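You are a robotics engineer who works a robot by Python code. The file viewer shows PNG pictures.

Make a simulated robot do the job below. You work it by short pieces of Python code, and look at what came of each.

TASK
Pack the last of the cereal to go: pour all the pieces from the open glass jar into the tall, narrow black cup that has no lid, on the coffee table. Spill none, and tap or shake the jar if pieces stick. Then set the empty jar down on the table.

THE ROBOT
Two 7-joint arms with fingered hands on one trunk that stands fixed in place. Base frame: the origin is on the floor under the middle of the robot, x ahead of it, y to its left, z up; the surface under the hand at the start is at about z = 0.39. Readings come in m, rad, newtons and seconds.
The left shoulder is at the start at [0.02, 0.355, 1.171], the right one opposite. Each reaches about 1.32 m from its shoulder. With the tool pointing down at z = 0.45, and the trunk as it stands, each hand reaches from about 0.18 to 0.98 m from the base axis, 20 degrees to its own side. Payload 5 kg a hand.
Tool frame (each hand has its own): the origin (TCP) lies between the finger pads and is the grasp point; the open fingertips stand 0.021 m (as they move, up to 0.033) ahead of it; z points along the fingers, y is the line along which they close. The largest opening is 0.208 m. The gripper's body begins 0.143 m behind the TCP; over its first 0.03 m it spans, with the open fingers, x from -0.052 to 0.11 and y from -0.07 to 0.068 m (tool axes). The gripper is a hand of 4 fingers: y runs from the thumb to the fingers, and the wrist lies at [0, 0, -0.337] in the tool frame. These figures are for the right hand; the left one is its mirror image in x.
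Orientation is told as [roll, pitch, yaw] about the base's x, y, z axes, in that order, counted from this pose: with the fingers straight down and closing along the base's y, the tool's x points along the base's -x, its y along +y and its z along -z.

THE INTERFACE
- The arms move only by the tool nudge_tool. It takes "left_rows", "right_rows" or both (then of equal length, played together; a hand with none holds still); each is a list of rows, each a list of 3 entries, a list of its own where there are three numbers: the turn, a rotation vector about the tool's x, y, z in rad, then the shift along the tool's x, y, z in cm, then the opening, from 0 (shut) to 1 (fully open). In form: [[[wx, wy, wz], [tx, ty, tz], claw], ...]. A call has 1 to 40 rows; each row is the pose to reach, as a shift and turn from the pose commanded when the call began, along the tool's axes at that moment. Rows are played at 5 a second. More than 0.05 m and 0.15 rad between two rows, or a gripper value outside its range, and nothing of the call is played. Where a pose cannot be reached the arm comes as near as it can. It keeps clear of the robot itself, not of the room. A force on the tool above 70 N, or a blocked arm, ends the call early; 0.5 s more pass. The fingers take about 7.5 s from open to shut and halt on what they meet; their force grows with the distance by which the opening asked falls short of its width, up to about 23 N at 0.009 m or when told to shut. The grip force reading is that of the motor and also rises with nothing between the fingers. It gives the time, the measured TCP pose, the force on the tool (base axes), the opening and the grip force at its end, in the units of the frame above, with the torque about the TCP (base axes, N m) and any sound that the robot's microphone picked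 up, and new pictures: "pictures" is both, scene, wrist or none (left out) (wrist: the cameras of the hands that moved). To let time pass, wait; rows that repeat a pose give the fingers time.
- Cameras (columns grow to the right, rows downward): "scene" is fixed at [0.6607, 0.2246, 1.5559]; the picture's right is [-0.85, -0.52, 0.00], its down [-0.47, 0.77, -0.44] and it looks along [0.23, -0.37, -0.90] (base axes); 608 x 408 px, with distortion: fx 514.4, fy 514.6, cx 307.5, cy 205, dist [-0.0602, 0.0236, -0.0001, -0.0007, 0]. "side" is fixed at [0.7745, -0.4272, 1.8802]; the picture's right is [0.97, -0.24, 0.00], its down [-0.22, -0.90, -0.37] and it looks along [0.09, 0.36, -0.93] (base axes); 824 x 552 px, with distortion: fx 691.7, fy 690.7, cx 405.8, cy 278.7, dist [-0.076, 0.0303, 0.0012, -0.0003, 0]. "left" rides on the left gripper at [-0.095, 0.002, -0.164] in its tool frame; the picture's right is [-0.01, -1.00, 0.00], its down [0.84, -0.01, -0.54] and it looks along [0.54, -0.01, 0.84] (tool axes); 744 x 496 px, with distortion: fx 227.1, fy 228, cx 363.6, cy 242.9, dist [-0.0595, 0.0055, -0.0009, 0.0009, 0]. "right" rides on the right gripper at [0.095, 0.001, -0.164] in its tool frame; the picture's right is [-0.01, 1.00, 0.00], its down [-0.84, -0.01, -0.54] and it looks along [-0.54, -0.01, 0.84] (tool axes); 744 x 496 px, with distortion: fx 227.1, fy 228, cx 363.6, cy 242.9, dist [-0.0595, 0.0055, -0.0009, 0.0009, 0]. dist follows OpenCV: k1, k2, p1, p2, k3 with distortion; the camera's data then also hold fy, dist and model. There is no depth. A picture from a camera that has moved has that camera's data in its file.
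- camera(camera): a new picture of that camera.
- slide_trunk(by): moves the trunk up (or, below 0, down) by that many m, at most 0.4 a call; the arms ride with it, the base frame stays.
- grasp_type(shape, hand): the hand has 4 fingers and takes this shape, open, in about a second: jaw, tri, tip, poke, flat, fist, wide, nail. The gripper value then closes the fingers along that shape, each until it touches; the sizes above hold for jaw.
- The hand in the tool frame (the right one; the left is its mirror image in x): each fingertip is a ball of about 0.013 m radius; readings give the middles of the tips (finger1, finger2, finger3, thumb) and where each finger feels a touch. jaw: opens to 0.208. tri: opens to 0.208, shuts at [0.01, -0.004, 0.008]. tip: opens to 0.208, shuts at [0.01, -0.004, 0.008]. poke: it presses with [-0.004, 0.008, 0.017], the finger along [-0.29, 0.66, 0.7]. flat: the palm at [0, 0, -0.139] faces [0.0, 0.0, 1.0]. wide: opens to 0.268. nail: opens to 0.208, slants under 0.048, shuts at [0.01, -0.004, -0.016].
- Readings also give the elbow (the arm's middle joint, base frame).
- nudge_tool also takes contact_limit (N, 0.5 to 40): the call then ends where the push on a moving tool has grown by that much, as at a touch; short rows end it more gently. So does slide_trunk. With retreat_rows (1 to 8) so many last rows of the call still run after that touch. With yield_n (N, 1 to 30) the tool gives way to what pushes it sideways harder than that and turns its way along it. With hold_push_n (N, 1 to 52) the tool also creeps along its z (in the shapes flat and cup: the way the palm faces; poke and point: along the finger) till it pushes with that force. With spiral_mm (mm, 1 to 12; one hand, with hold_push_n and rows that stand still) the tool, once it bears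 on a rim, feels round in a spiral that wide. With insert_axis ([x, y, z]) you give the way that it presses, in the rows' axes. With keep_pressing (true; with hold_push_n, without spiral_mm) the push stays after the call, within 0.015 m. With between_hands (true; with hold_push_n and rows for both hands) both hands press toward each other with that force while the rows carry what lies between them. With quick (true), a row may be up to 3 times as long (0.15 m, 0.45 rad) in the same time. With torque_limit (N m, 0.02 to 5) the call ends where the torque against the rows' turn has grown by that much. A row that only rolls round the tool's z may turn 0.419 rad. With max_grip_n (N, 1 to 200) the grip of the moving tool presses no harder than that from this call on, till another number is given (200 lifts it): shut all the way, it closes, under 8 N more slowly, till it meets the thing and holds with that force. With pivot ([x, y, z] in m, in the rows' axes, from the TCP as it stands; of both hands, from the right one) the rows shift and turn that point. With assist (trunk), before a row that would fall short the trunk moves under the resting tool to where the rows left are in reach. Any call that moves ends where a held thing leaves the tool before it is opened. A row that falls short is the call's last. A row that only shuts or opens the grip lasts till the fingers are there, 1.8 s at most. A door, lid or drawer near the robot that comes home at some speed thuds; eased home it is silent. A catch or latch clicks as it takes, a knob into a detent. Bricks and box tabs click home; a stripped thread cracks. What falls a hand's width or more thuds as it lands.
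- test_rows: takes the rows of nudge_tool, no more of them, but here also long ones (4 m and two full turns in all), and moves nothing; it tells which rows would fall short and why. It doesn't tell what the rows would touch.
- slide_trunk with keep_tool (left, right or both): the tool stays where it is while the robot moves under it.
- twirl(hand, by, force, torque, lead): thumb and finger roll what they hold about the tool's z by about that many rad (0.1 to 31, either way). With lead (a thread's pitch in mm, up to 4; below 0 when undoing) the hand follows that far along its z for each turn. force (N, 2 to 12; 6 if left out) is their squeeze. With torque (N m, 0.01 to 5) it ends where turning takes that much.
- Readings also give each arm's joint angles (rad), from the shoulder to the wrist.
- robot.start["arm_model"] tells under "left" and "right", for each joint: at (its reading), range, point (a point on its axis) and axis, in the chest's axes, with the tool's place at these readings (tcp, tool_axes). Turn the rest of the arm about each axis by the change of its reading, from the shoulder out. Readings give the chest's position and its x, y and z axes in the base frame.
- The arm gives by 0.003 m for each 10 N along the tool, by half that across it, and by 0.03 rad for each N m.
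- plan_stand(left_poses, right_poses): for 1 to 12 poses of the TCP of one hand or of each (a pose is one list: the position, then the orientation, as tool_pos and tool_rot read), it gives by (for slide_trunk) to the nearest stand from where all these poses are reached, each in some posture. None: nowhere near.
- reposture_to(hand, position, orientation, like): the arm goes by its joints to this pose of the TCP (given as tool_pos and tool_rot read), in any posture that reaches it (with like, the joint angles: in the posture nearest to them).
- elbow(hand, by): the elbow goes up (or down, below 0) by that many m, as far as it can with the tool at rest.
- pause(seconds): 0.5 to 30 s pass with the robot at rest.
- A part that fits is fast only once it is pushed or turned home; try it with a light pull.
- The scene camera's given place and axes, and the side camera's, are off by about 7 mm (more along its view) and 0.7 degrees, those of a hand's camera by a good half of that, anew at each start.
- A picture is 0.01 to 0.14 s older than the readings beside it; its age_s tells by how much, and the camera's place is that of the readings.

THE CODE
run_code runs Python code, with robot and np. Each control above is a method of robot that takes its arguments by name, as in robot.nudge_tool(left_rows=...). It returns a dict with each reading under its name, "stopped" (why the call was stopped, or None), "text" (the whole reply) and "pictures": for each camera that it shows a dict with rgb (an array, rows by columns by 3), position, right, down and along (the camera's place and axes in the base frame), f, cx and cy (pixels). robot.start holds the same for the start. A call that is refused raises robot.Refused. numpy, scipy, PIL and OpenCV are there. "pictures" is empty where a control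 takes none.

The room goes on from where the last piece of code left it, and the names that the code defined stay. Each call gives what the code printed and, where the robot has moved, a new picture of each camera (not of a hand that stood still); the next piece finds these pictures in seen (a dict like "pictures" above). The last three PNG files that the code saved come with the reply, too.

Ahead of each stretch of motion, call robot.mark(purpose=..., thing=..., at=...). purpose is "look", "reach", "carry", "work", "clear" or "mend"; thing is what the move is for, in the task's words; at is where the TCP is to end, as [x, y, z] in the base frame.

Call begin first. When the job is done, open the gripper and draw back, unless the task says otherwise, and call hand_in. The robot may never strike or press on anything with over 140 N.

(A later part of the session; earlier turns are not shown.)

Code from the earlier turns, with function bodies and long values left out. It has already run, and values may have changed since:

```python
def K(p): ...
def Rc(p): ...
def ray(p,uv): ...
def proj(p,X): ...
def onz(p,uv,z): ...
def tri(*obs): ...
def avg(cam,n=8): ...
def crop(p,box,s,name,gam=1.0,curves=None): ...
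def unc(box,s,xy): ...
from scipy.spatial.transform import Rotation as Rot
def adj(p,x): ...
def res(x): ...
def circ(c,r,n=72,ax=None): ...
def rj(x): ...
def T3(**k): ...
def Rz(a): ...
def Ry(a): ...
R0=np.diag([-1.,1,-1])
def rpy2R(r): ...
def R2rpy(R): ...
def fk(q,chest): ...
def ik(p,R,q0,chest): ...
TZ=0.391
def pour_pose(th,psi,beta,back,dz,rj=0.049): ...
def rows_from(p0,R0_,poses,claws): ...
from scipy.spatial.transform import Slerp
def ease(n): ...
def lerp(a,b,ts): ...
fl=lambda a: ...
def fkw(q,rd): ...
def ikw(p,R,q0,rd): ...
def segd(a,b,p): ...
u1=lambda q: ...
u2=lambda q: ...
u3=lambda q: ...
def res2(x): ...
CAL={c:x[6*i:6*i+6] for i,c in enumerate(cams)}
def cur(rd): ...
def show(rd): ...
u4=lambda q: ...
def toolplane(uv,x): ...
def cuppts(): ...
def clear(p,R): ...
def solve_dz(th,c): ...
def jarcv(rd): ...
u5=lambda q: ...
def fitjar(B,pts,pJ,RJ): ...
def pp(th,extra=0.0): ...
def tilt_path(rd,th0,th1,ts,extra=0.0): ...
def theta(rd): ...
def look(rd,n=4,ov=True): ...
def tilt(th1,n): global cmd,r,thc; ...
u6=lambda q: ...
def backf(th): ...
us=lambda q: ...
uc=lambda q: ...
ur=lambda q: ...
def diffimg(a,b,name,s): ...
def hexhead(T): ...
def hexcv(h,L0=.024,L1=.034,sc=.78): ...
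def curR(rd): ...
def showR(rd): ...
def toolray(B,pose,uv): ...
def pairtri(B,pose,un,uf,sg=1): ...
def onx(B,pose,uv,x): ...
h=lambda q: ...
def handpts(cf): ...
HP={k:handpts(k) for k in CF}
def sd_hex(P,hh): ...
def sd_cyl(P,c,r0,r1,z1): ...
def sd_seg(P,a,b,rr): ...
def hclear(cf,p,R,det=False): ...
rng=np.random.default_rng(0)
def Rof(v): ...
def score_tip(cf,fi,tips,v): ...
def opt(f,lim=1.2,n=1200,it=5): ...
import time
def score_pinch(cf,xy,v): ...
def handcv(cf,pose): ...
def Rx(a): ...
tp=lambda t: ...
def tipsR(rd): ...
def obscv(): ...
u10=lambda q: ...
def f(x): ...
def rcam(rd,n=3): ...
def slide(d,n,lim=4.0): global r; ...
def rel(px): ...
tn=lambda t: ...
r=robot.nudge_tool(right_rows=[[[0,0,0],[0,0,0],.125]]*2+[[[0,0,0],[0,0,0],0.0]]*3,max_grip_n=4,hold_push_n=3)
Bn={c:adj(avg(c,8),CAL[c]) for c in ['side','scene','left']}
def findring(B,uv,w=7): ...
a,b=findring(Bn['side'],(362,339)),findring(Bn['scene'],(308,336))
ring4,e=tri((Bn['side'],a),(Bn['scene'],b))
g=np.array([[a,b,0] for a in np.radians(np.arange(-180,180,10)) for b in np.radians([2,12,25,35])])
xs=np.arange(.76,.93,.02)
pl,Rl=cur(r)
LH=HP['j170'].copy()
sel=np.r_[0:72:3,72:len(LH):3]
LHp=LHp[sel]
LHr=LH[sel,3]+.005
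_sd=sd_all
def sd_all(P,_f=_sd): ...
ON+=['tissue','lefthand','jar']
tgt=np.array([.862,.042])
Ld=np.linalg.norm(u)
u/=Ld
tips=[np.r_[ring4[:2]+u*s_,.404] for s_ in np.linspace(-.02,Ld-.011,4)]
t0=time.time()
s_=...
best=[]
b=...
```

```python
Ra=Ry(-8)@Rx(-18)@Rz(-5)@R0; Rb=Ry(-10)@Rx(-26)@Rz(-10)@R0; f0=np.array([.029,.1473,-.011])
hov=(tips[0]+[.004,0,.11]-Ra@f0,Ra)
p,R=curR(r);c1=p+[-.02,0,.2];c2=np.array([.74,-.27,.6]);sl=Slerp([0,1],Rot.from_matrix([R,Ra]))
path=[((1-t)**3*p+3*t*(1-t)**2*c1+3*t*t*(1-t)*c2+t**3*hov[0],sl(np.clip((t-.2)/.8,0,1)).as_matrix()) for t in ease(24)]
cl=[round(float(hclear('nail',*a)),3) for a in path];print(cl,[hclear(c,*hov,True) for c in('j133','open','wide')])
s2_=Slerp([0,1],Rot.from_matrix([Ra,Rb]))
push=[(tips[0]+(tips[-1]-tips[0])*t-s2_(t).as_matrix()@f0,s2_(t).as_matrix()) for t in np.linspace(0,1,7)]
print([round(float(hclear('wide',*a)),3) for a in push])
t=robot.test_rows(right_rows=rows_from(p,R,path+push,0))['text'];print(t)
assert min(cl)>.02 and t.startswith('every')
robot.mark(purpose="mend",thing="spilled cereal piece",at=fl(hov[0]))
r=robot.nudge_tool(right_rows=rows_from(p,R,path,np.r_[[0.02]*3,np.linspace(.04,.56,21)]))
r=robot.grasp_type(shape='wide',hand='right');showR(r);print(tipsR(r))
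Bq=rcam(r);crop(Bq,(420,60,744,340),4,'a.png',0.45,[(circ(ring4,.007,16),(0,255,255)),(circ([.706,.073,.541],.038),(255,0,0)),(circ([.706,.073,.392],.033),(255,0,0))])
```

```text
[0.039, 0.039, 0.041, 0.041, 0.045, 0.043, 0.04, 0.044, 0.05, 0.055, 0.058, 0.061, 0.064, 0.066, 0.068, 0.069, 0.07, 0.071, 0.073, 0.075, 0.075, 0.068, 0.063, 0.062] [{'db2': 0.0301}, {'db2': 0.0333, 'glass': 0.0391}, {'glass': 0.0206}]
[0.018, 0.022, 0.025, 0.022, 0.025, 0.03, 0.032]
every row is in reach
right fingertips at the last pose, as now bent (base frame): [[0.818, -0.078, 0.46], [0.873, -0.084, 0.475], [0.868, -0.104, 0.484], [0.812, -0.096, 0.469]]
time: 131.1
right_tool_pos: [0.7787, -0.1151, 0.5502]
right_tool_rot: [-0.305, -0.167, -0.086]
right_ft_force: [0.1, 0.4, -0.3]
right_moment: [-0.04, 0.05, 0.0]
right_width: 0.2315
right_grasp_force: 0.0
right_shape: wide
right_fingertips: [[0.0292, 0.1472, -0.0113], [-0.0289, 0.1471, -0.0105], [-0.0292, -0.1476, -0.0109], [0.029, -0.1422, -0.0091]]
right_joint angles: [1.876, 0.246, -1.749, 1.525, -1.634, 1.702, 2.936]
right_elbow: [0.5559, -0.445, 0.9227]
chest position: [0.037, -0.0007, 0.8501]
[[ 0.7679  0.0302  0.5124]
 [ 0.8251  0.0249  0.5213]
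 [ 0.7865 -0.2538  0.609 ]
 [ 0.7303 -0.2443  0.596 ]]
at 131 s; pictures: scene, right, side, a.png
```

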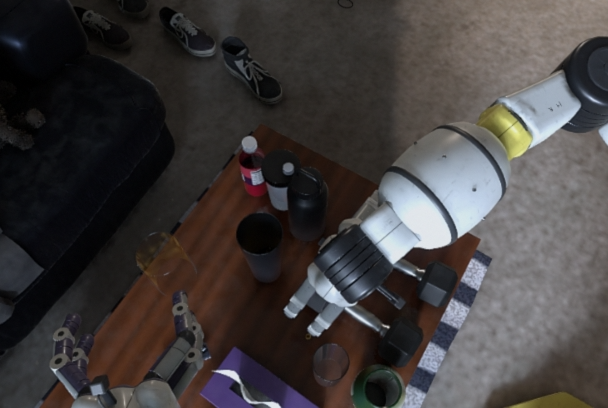

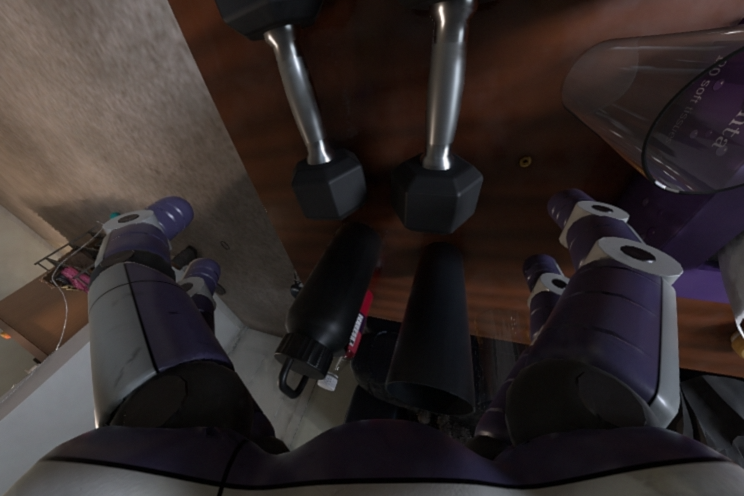

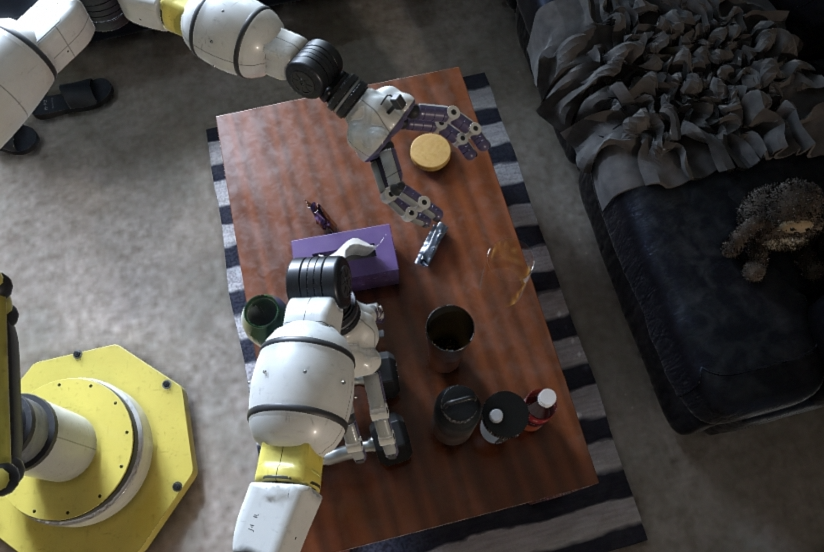

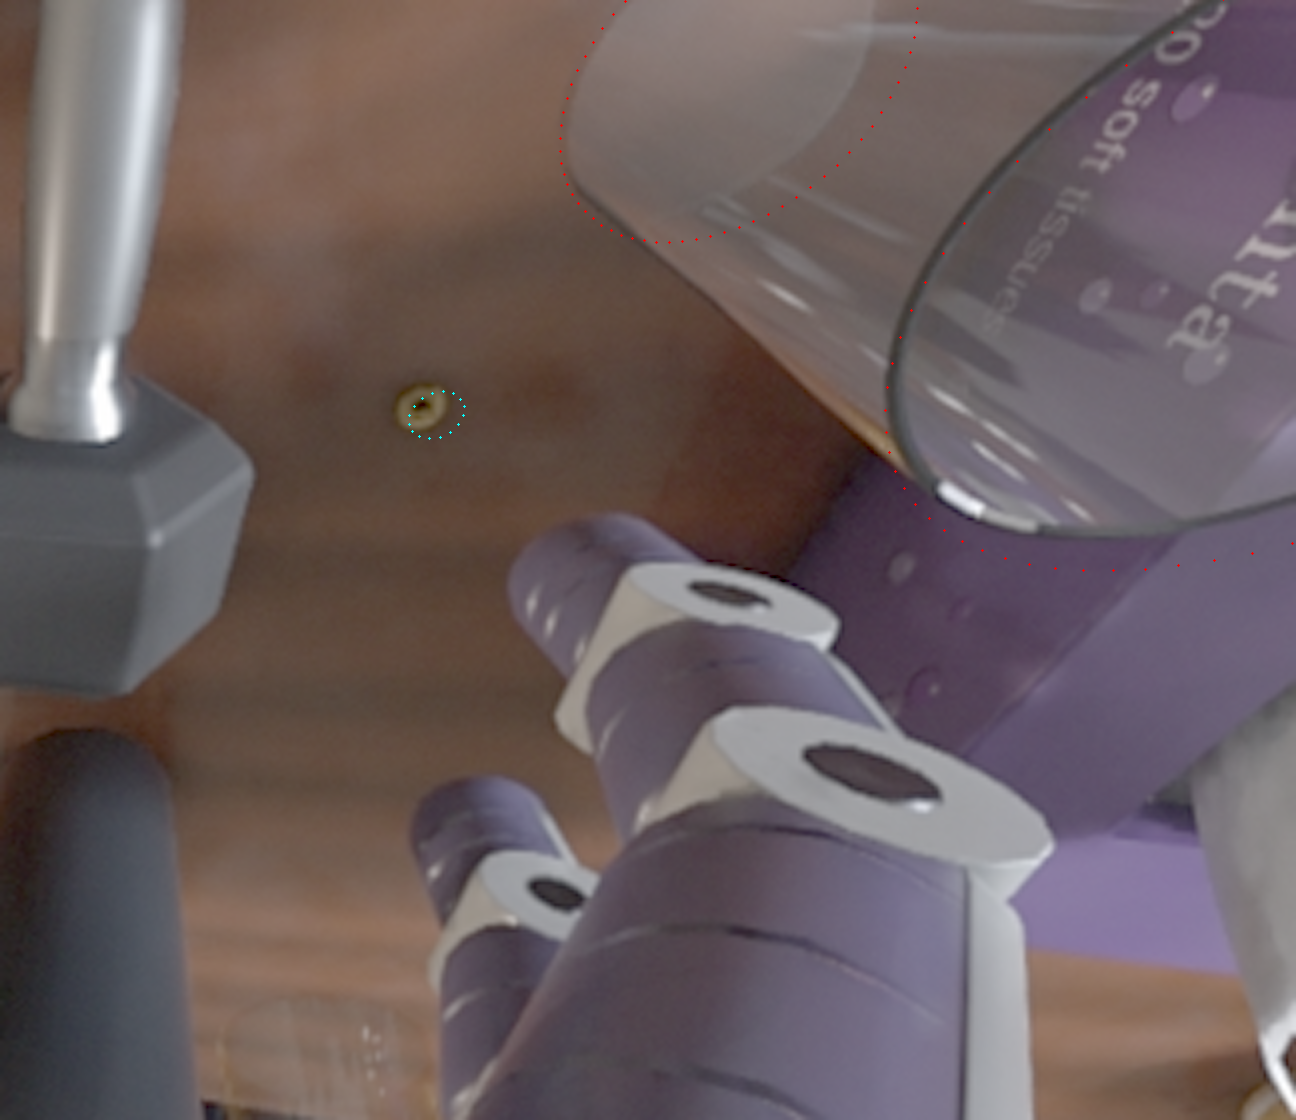

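```python
g=onz(Bq,unc((420,60),4,(421,408)),.3935);print(g);ring5=.6*g+.4*ring4
st=ring5[:2]-.021*u;t0_=tipsR(r)[0]
zs=[.503,.487,.466,.445,.428,.416,.410,.407,.405,.4035,.402,.4005]
path=[(np.r_[[np.interp(z,[.42,.512],[st[k],t0_[k]]) for k in(0,1)],z]-Ra@f0,Ra) for z in zs]
print(min(hclear('wide',*a) for a in path))
robot.mark(purpose="mend",thing="spilled cereal piece",at=fl(path[-3][0]))
r=robot.nudge_tool(right_rows=rows_from(*curR(r),path,1),contact_limit=2.5); showR(r); print(tipsR(r))
def look2():
    global Bq,Bs
    Bq=rcam(r);crop(Bq,(480,150,660,310),6,'a.png',0.45)
    Bs=adj(avg('scene',6),CAL['scene']);crop(Bs,(250,280,350,370),10,'b.png',0.45,[(circ(tipsR(r)[0],.013,16),(255,255,0))])
look2()
```

```text
[0.7821 0.0267 0.3935]
0.016786474768499027
time: 137.0
right_tool_pos: [0.7736, -0.1198, 0.4397]
right_tool_rot: [-0.301, -0.168, -0.083]
right_ft_force: [-0.9, 1.0, -0.2]
right_moment: [0.08, 0.01, 0.03]
right_width: 0.2666
right_grasp_force: 0.0
right_shape: wide
right_fingertips: [[0.0288, 0.1484, -0.0114], [-0.0293, 0.1471, -0.0112], [-0.0292, -0.1476, -0.0109], [0.0294, -0.1458, -0.0141]]
right_touch: [[0.0368, 0.1601, -0.0029], -, -, -]
right_joint angles: [1.763, 0.241, -1.822, 1.527, -1.73, 1.599, 2.978]
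right_elbow: [0.5583, -0.4431, 0.8654]
right joints allow a turn about the tool's z of: [0.0, -5.934]
chest position: [0.0353, -0.0002, 0.8526]
stopped in row 12 (right hand): the force on the tool changed by as much as was asked; the commanded pose now lies on the row's line, as far along as the tool got
[[ 0.7629  0.0267  0.4022]
 [ 0.8198  0.0207  0.4121]
 [ 0.7818 -0.2587  0.498 ]
 [ 0.7241 -0.2512  0.4907]]
at 137 s; pictures: scene, right, side, a.png, b.png
```

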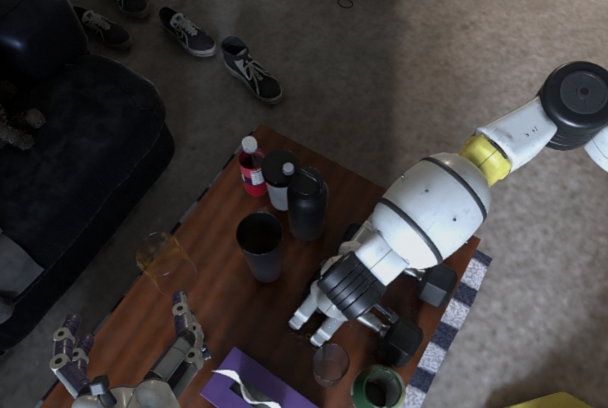

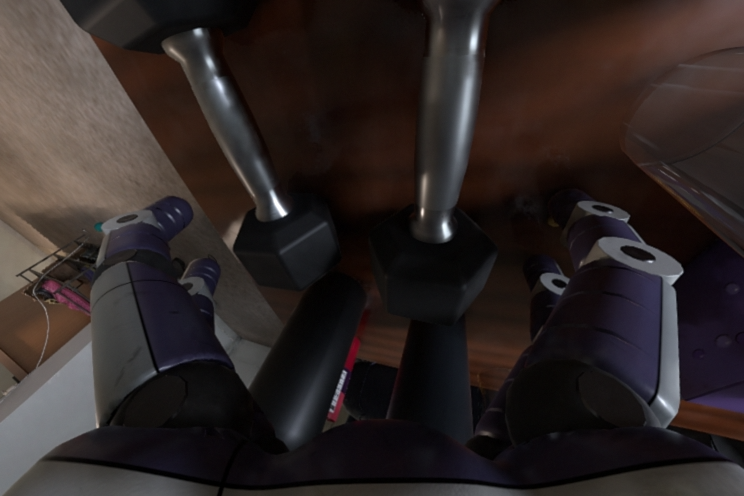

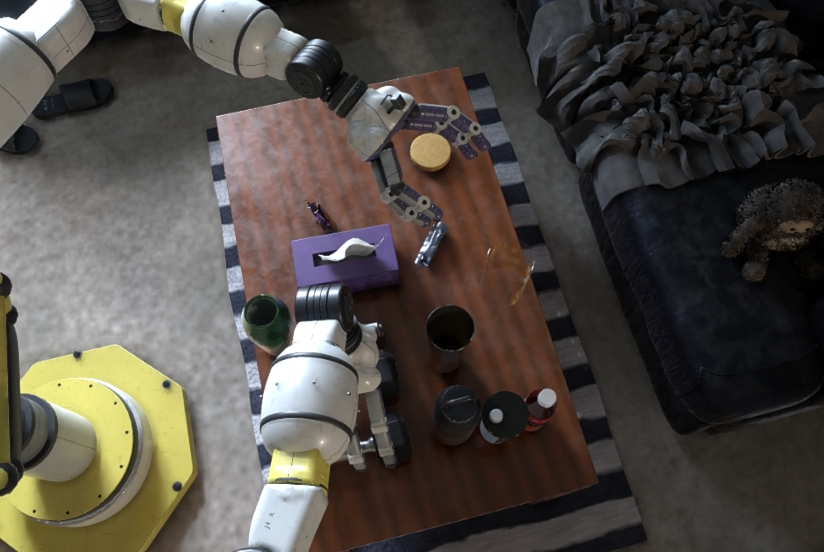

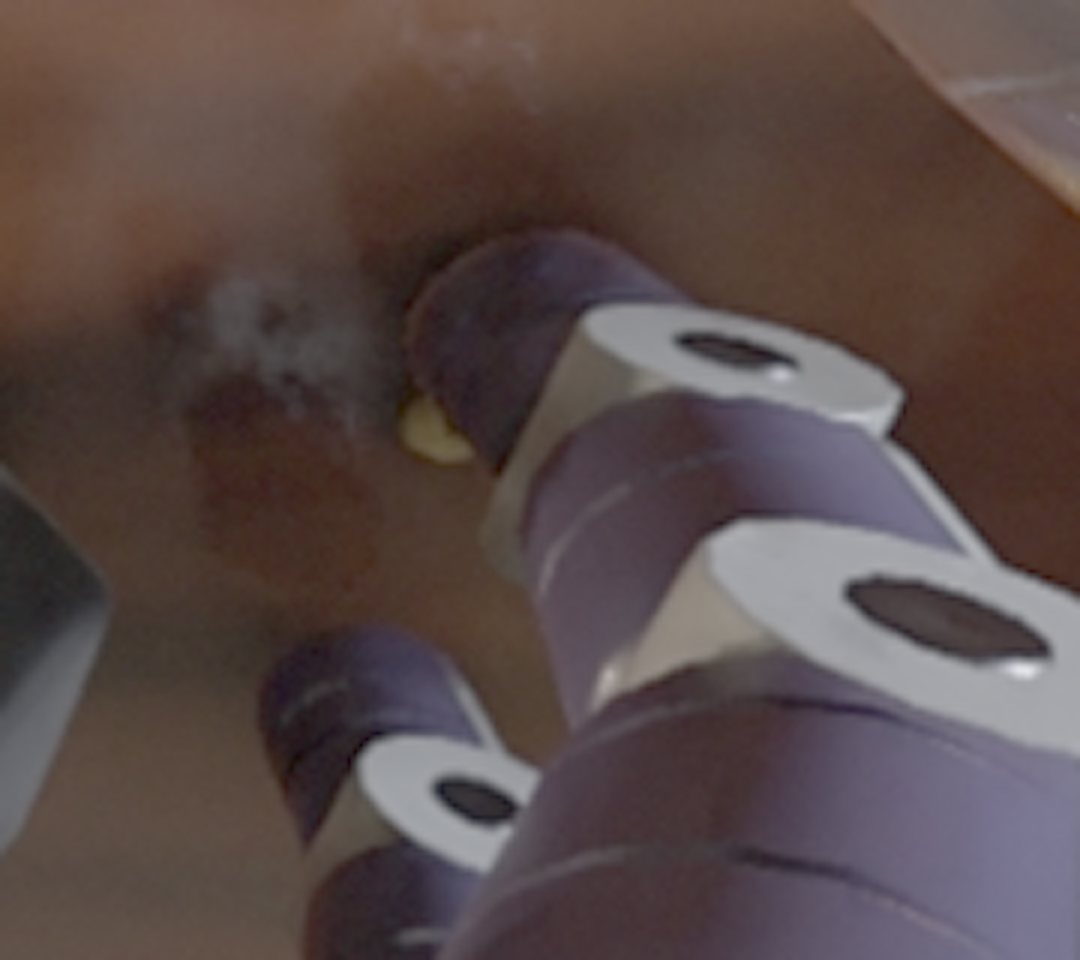

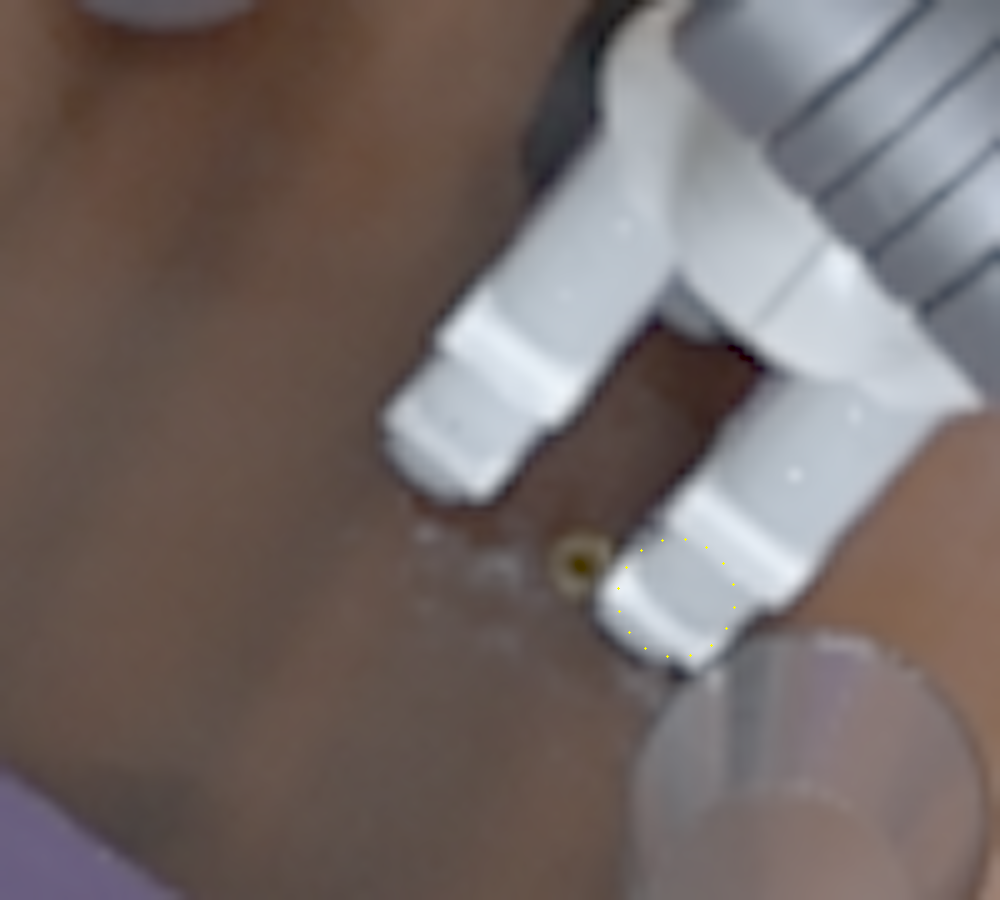

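```python
g=onz(Bq,unc((480,150),6,(444,427)),tipsR(r)[0][2]-.0105);t0_=tipsR(r)[0];e=g-t0_;print(g,e)
Rb=Ry(-12)@Rx(-26)@Rz(-4)@R0
p,R=curR(r);tc=p+R@f0;tc[2]=t0_[2]+.0005
s2_=Slerp([0,1],Rot.from_matrix([R,Rb]))
nrm=np.array([-u[1],u[0]]);lat=(g[:2]-tc[:2])@nrm;print('lateral',lat)
Ltot=(tgt-tc[:2])@u-.011
def ppose(s_): 
    Rr=s2_(min(1,s_/Ltot)).as_matrix();return (tc+np.r_[u*s_+nrm*lat*min(1,s_/.006),0]-Rr@f0,Rr)
print([round(float(hclear('wide',*ppose(s_))),3) for s_ in np.linspace(0,Ltot,8)])
t=robot.test_rows(right_rows=rows_from(p,R,[ppose(s_) for s_ in np.linspace(.005,Ltot,17)],1))['text'];print(t);assert t.startswith('every')
path=[ppose(s_) for s_ in np.linspace(.004,.04,9)]
robot.mark(purpose="mend",thing="spilled cereal piece",at=fl(ppose(Ltot)[0]))
r=robot.nudge_tool(right_rows=rows_from(p,R,path,1),contact_limit=4);cmdR=path[-1];print(r['stopped'],r['right_ft_force'],r.get('right_touch'),tipsR(r)[0],r['right_joint angles'])
look2()
```

```text
[0.7828 0.0249 0.3917] [ 0.02   -0.0018 -0.0105]
lateral -0.0034300270888770142
[0.019, 0.023, 0.022, 0.019, 0.024, 0.029, 0.024, 0.013]
every row is in reach
right fingertips at the last pose, as now bent (base frame): [[0.852, 0.035, 0.404], [0.909, 0.031, 0.418], [0.861, -0.234, 0.538], [0.805, -0.228, 0.527]]
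None [0.2, -0.1, -0.2] None [0.8034 0.0293 0.4041] [1.772, 0.173, -1.838, 1.403, -1.747, 1.628, 2.922]
at 140 s; pictures: scene, right, side, a.png, b.png
```

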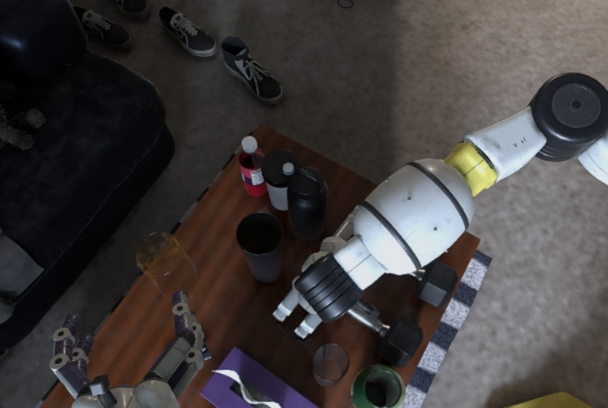

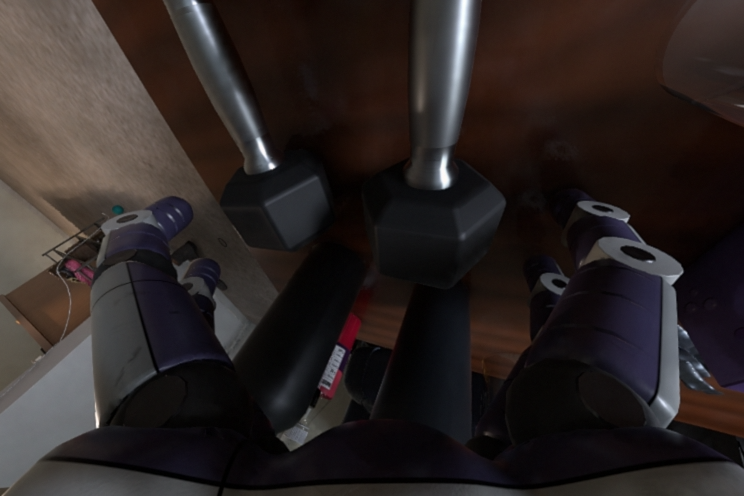

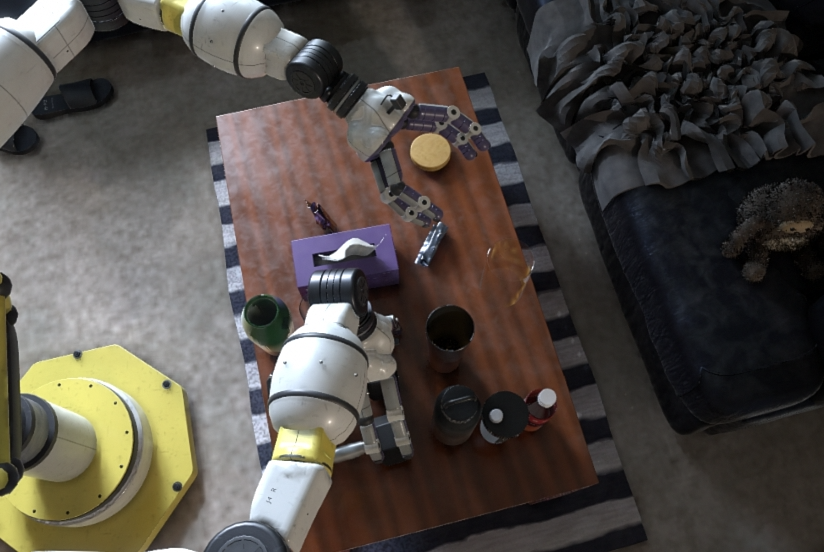

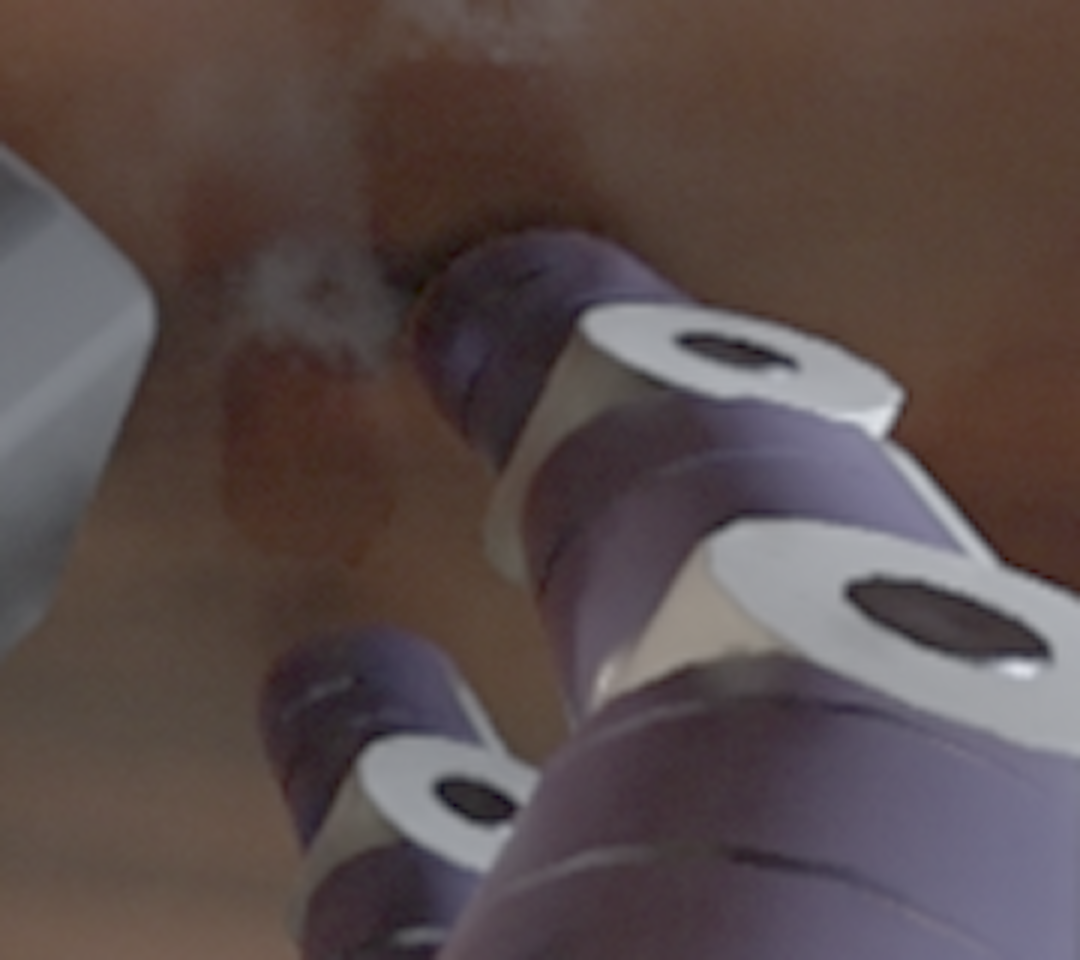

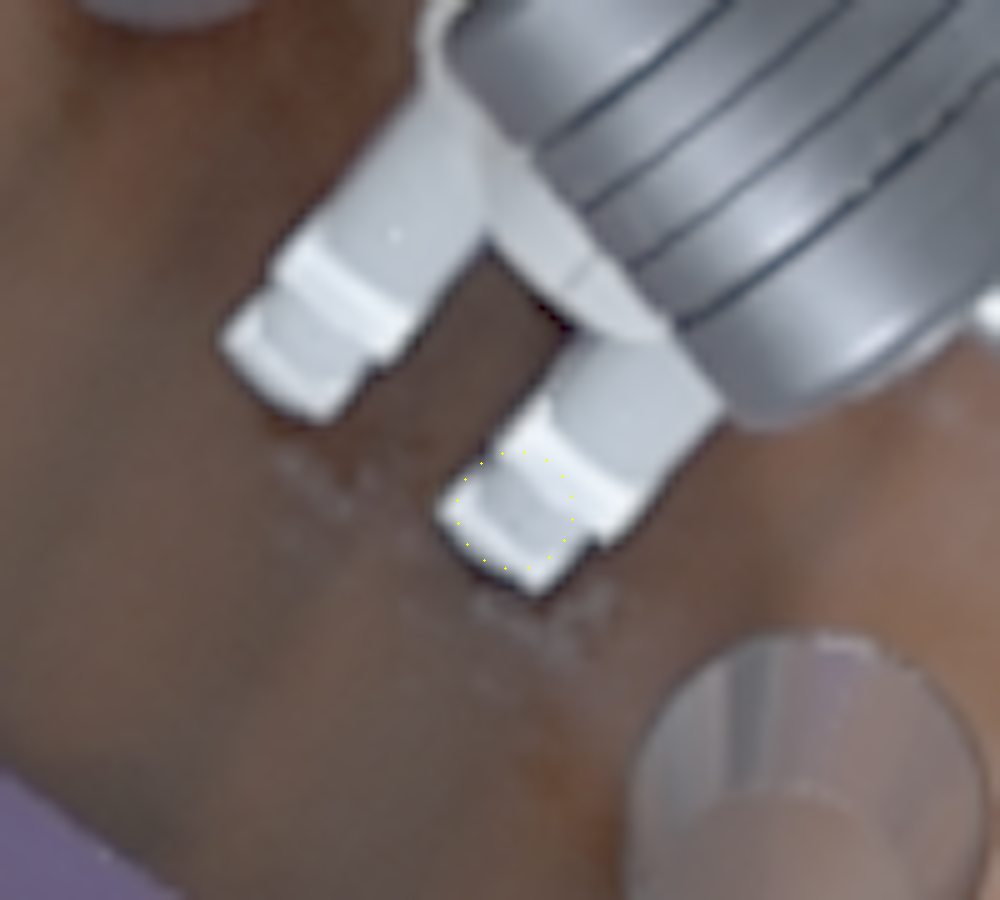

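```python
Rb2=Ry(-13)@Rx(-27)@Rz(-6)@R0; s3_=Slerp([0,1],Rot.from_matrix([cmdR[1],Rb2]))
path=[]
for t in np.arange(1,12)/11:
    a=ppose(.04+(Ltot-.04)*t);Rr=s3_(t).as_matrix();path.append((a[0]+a[1]@f0-Rr@f0,Rr))
upl=[(path[-1][0]+[-.004*k,0,.012*k],Rb2) for k in(1,2,3)]
print([round(float(hclear('wide',*a)),3) for a in path+upl])
t=robot.test_rows(right_rows=rows_from(*cmdR,path+upl,1))['text'];assert t.startswith('every'),t
r=robot.nudge_tool(right_rows=rows_from(*cmdR,path+upl,1),contact_limit=4);cmdR=upl[-1];print(r['stopped'],r['right_ft_force'],r.get('right_touch'),tipsR(r)[0],r['right_joint angles'])
look2()
```

```text
[0.022, 0.023, 0.025, 0.027, 0.029, 0.031, 0.033, 0.034, 0.031, 0.029, 0.026, 0.03, 0.034, 0.039]
None [0.7, 0.5, -0.1] None [0.8412 0.0361 0.4397] [1.817, 0.089, -1.848, 1.311, -1.77, 1.705, 2.937]
at 144 s; pictures: scene, right, side, a.png, b.png
```

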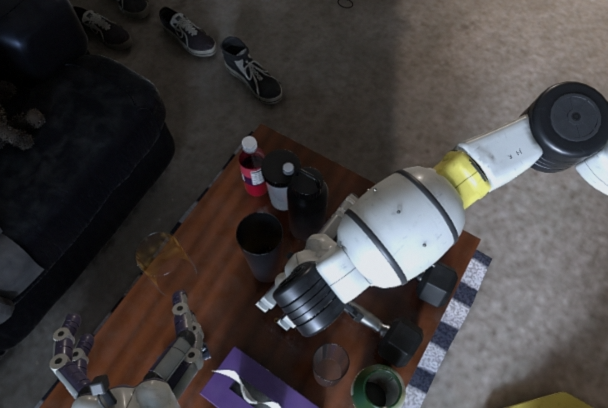

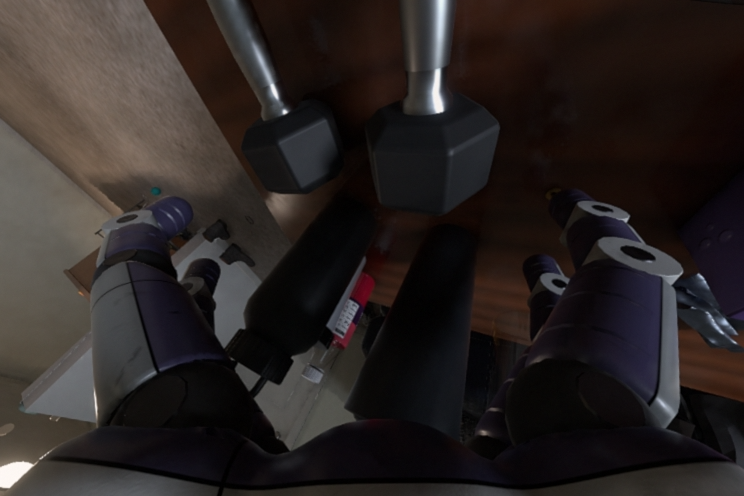

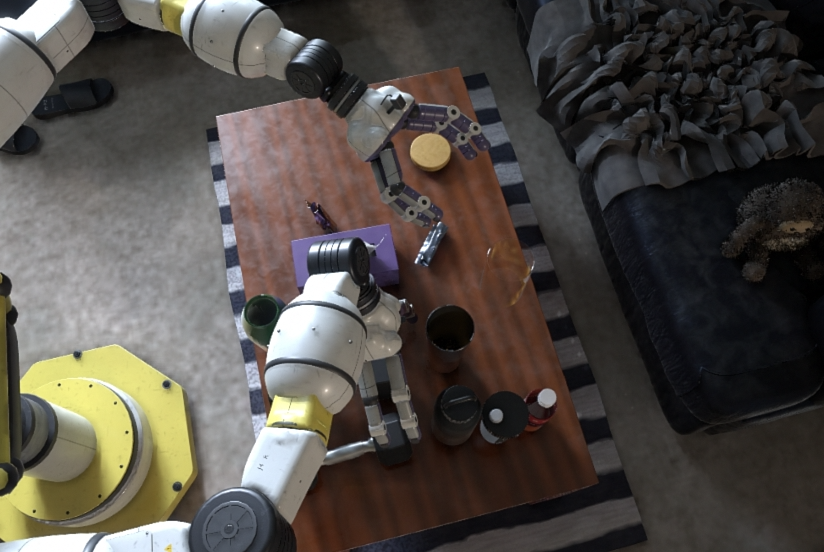

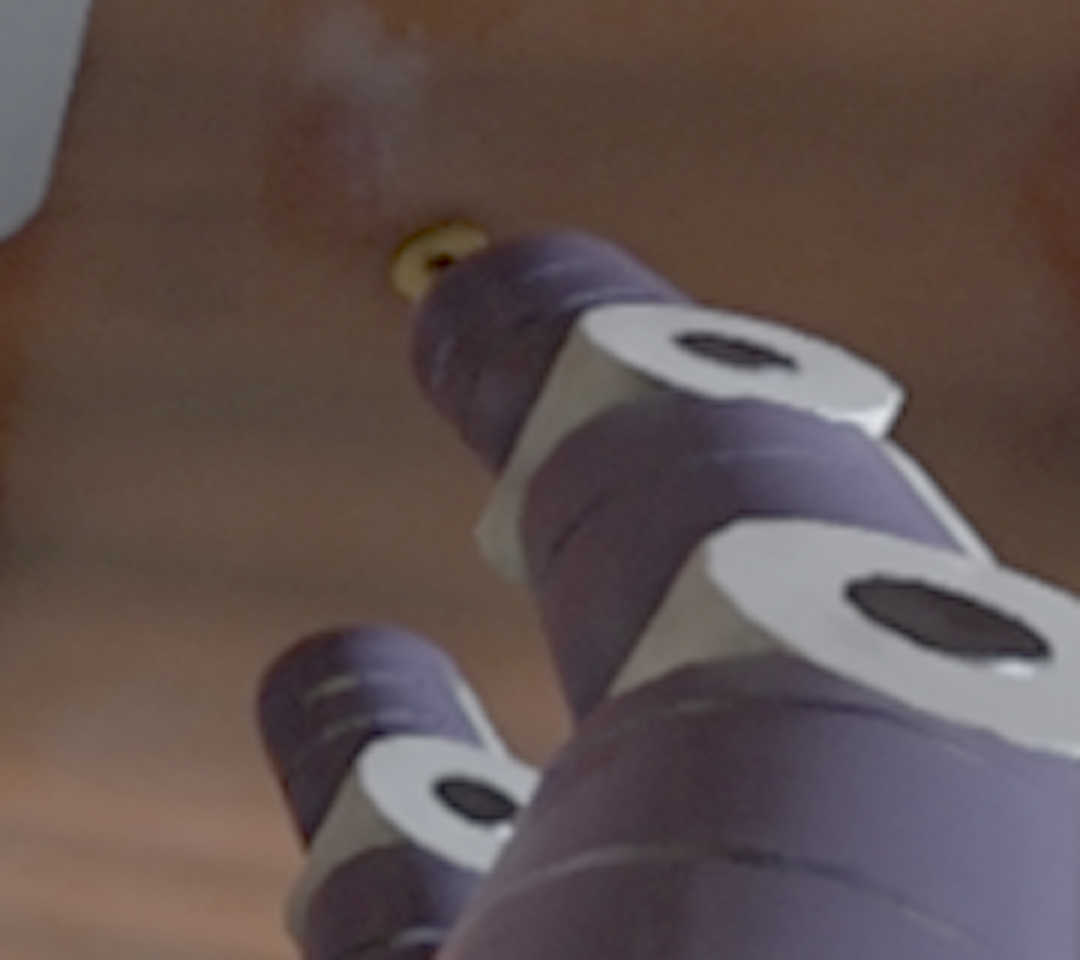

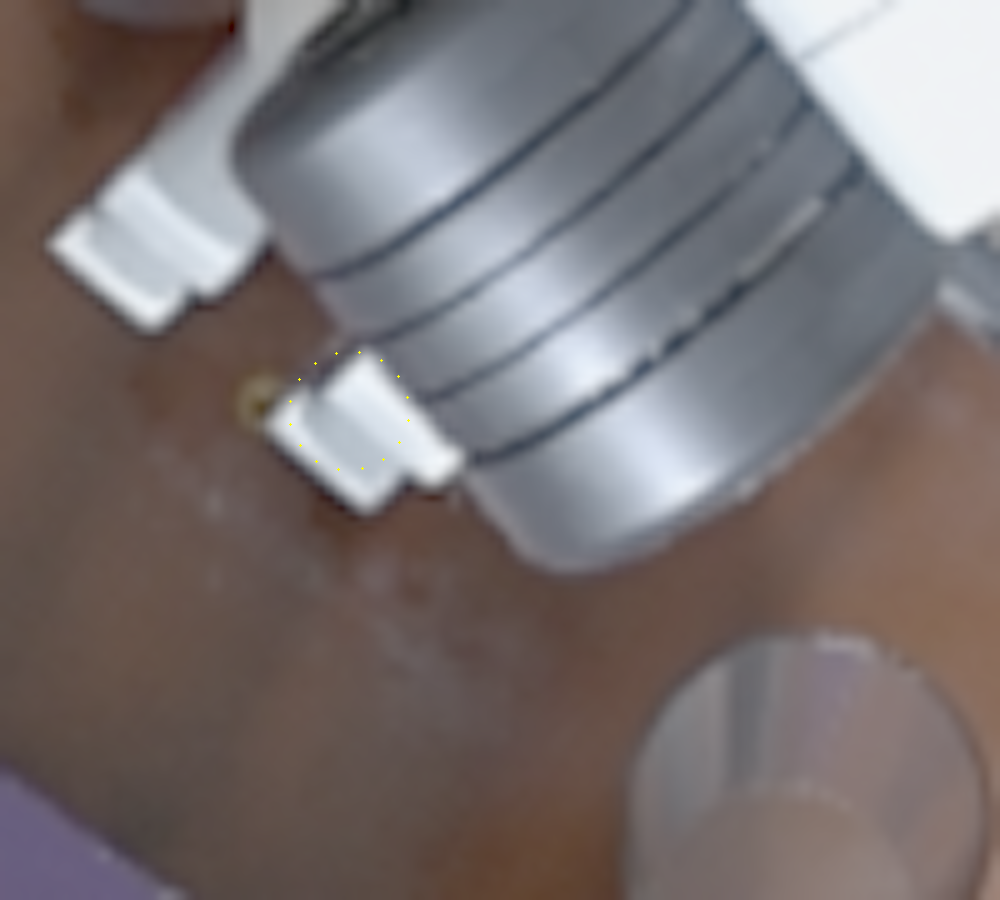

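```python
g1=onz(Bq,unc((480,150),6,(442,262)),.3925);g2=onz(Bs,unc((250,280),10,(263,404)),.3935);print(g1,g2);ring6=(g1+g2)/2
RN=Rx(2)@Rz(90)@R0; cN=np.array([.029,0,-.0155])
print(hclear('nail',*tn([ring6[0],ring6[1],TZ+.013]),True))
low=tn([ring6[0],ring6[1],TZ+.013+.02]);p,R=curR(r);sl=Slerp([0,1],Rot.from_matrix([R,RN]))
claws=np.r_[np.linspace(.97,.125,32),[.125]*8]
def cfs(c):
    w=c*.208
    return ['open','j170'] if w>.165 else ['j170','j133'] if w>.128 else ['j133','j89'] if w>.083 else ['j89','j25'] if w>.035 else ['nail']
tt=ease(40)
def mk(v):
    c1=p+v[:3];c2=low[0]+v[3:6];a,b=v[6],v[7]
    w=np.clip((tt-a)/(b-a),0,1);w=w*w*(3-2*w);Rs=sl(w).as_matrix()
    return [((1-t)**3*p+3*t*(1-t)**2*c1+3*t*t*(1-t)*c2+t**3*low[0],Rr) for t,Rr in zip(tt,Rs)]
def ev(v,st=2):
    pa=mk(v);c=[min(hclear(cf,*a) for cf in cfs(cw)) for a,cw in list(zip(pa,claws))[::st]]
    return min(min(c),.021)-.02*sum(np.linalg.norm(a[0]-b[0]) for a,b in zip(pa[:-1],pa[1:])),c
v=np.array([-.04,.03,.1,0,0,.25,.1,.75]);bs=ev(v)[0];t0=time.time()
while time.time()-t0<25:
    w=v+rng.normal(0,1,8)*[.02,.02,.03,.01,.01,.03,.05,.04]*rng.uniform(.2,1);w[6]=max(w[6],0);w[7]=min(w[7],.95);s_=ev(w)[0]
    if s_>bs:v,bs=w,s_
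print(v,np.round(ev(v,1)[1],3));path=mk(v)
print(max(Rot.from_matrix(a[1]@b[1].T).magnitude() for a,b in zip(path[:-1],path[1:])))
print(robot.test_rows(right_rows=rows_from(p,R,path,claws))['text'])
```

```text
[0.8613 0.0346 0.3925] [0.866  0.0371 0.3935]
{'db2': 0.0326, 'cup': 0.0227, 'glass': 0.0234, 'box': 0.0304, 'lefthand': 0.0397}
[-0.0547  0.0996  0.1213 -0.0202 -0.0054  0.1999  0.1757  0.7887] [ 0.     0.002  0.005  0.01   0.015  0.022  0.029  0.026  0.035  0.042
  0.042  0.041  0.037  0.032  0.025  0.017  0.01   0.005  0.001 -0.003
  0.001  0.009  0.002 -0.     0.002  0.007  0.009  0.009  0.009  0.009
  0.014  0.014  0.016  0.018  0.019  0.021  0.021  0.021  0.021  0.021]
0.17166264366944411
every row is in reach
right fingertips at the last pose, as now bent (base frame): [[0.715, 0.036, 0.421], [0.715, 0.094, 0.423], [1.01, 0.093, 0.421], [1.009, 0.035, 0.422]]
at 144 s; pictures: scene, side
```

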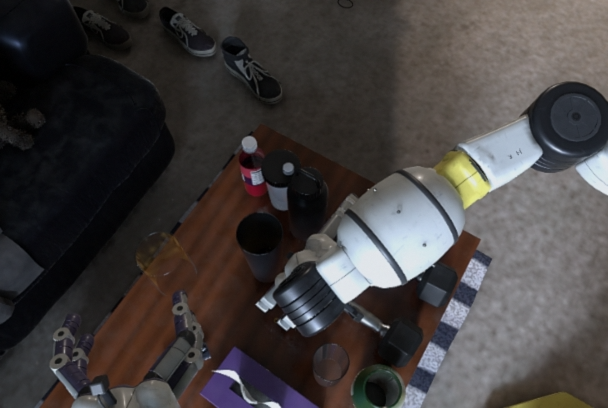

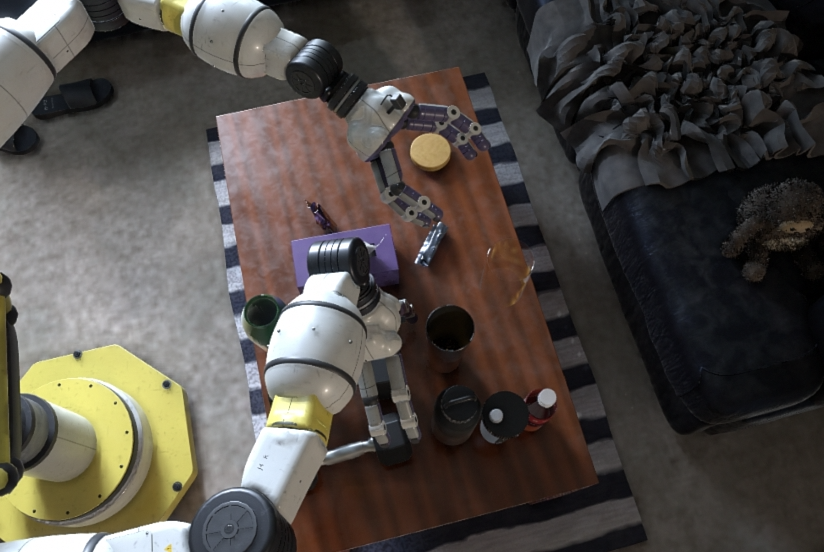

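```python
p,R=curR(r);pu=p+[-.022,0,.05]
def mk2(v):
    top=v[3:6];c1=v[:3];t1=ease(31);w=np.clip((t1-v[6])/(1-v[6]),0,1)**v[7];Rs=sl(w).as_matrix()
    A=[((1-t)**2*pu+2*t*(1-t)*c1+t*t*top,Rr) for t,Rr in zip(t1,Rs)]
    c2=np.r_[low[0][:2]+[v[8],0],top[2]+v[9]];Bp=[((1-t)**3*top+3*t*(1-t)**2*c2+3*t*t*(1-t)*(low[0]+[0,0,.08])+t**3*low[0],RN) for t in ease(14)]
    return A,Bp
claws=np.r_[np.linspace(.97,.125,31),[.125]*14]
def ev2(v,st=2):
    A,Bp=mk2(v);pa=A+Bp;c=[min(hclear(cf,*a) for cf in cfs(cw+.03*(cw>.13))) for a,cw in list(zip(pa,claws))[::st]]
    mx=max(Rot.from_matrix(a[1]@b[1].T).magnitude() for a,b in zip(A[:-1],A[1:]))
    return min(min(c),.021)-.02*sum(np.linalg.norm(a[0]-b[0]) for a,b in zip(pa[:-1],pa[1:]))-max(0,mx-.145),c
v=np.array([.76,-.02,.6,.82,.06,.585,.1,1.3,0,0]);bs=ev2(v)[0];t0=time.time()
while time.time()-t0<20:
    w=v+rng.normal(0,1,10)*[.015,.015,.015,.01,.01,.01,.04,.1,.004,.01]*rng.uniform(.2,1);w[6]=max(w[6],0);s_=ev2(w)[0]
    if s_>bs:v,bs=w,s_
c=ev2(v,1)[1];print(v,np.round(c,3));PA,PB=mk2(v)
print([hclear(cf,pu,R) for cf in('wide','open')])
print(robot.test_rows(right_rows=rows_from(p,R,[(pu,R)]+PA[::2]+PB,.5))['text'])
```

```text
[ 0.7683 -0.0746  0.6273  0.7957  0.0366  0.5847  0.0173  1.1271  0.0005
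  0.0066] [0.022 0.023 0.025 0.027 0.029 0.032 0.035 0.032 0.031 0.027 0.024 0.023
 0.023 0.022 0.038 0.033 0.028 0.024 0.021 0.02  0.021 0.025 0.028 0.027
 0.026 0.025 0.024 0.024 0.023 0.023 0.044 0.042 0.039 0.034 0.029 0.024
 0.021 0.021 0.023 0.023 0.021 0.021 0.021 0.021 0.021]
[np.float64(0.04728676137774866), np.float64(0.033092965482715495)]
every row is in reach
right fingertips at the last pose, as now bent (base frame): [[0.715, 0.036, 0.421], [0.715, 0.094, 0.423], [1.01, 0.093, 0.421], [1.009, 0.035, 0.422]]
at 144 s; pictures: scene, side
```

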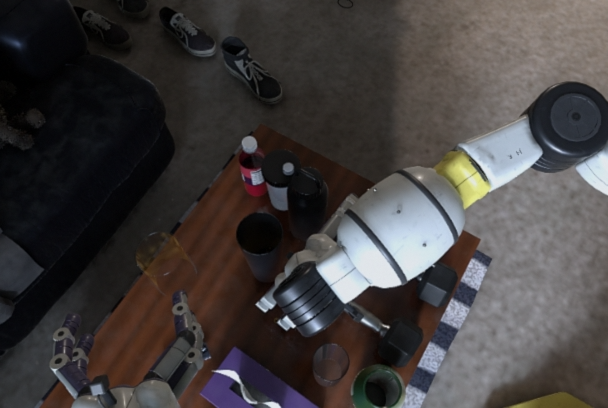

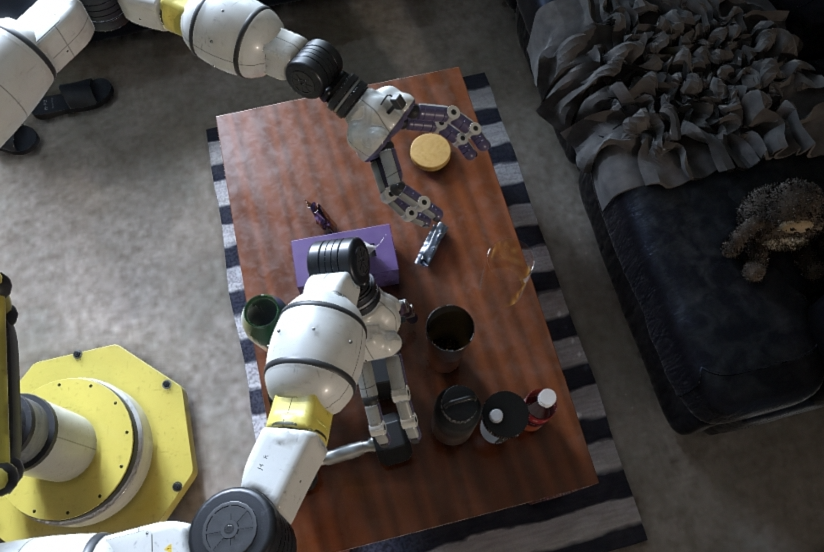

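```python
robot.mark(purpose="mend",thing="spilled cereal piece",at=fl(low[0]))
r=robot.nudge_tool(right_rows=rows_from(p,R,lerp((p,R),(pu,R),[.25,.7,1]),1),max_grip_n=200)
r=robot.grasp_type(shape='nail',hand='right')
r=robot.nudge_tool(right_rows=rows_from(pu,R,PA,claws[:31]));print(r['stopped'],r['right_width'],curR(r)[0]-PA[-1][0])
assert r['stopped'] is None and r['right_width']<.04
r=robot.nudge_tool(right_rows=rows_from(*PA[-1],PB,.115));showR(r);print(tipsR(r))
def look3():
    global Bq,Bs
    Bq=rcam(r);crop(Bq,(290,140,450,280),8,'a.png',0.45)
    Bs=adj(avg('scene',6),CAL['scene']);crop(Bs,(210,260,350,390),7,'b.png',0.45)
look3()
```

```text
None 0.0287 [-0.0001 -0.0002  0.0006]
time: 156.6
right_tool_pos: [0.8641, 0.0649, 0.4097]
right_tool_rot: [0.007, -0.037, 1.568]
right_ft_force: [-1.4, -0.1, -0.7]
right_moment: [-0.01, 0.0, 0.0]
right_width: 0.0239
right_grasp_force: 0.1
right_shape: nail
right_fingertips: [[0.0286, 0.0253, -0.0149], [-0.0286, 0.0258, -0.0146], [-0.0287, -0.0257, -0.016], [0.0292, -0.0249, -0.016]]
right_joint angles: [1.625, -0.026, -1.653, 0.913, -1.564, 1.429, 0.942]
right_elbow: [0.5638, -0.3073, 0.8037]
right joints allow a turn about the tool's z of: [1.92, -3.84]
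chest position: [0.0361, -0.0004, 0.8518]
[[0.8388 0.0358 0.4237]
 [0.8385 0.093  0.4255]
 [0.89   0.0929 0.4266]
 [0.889  0.0351 0.4244]]
at 157 s; pictures: scene, right, side, a.png, b.png
```

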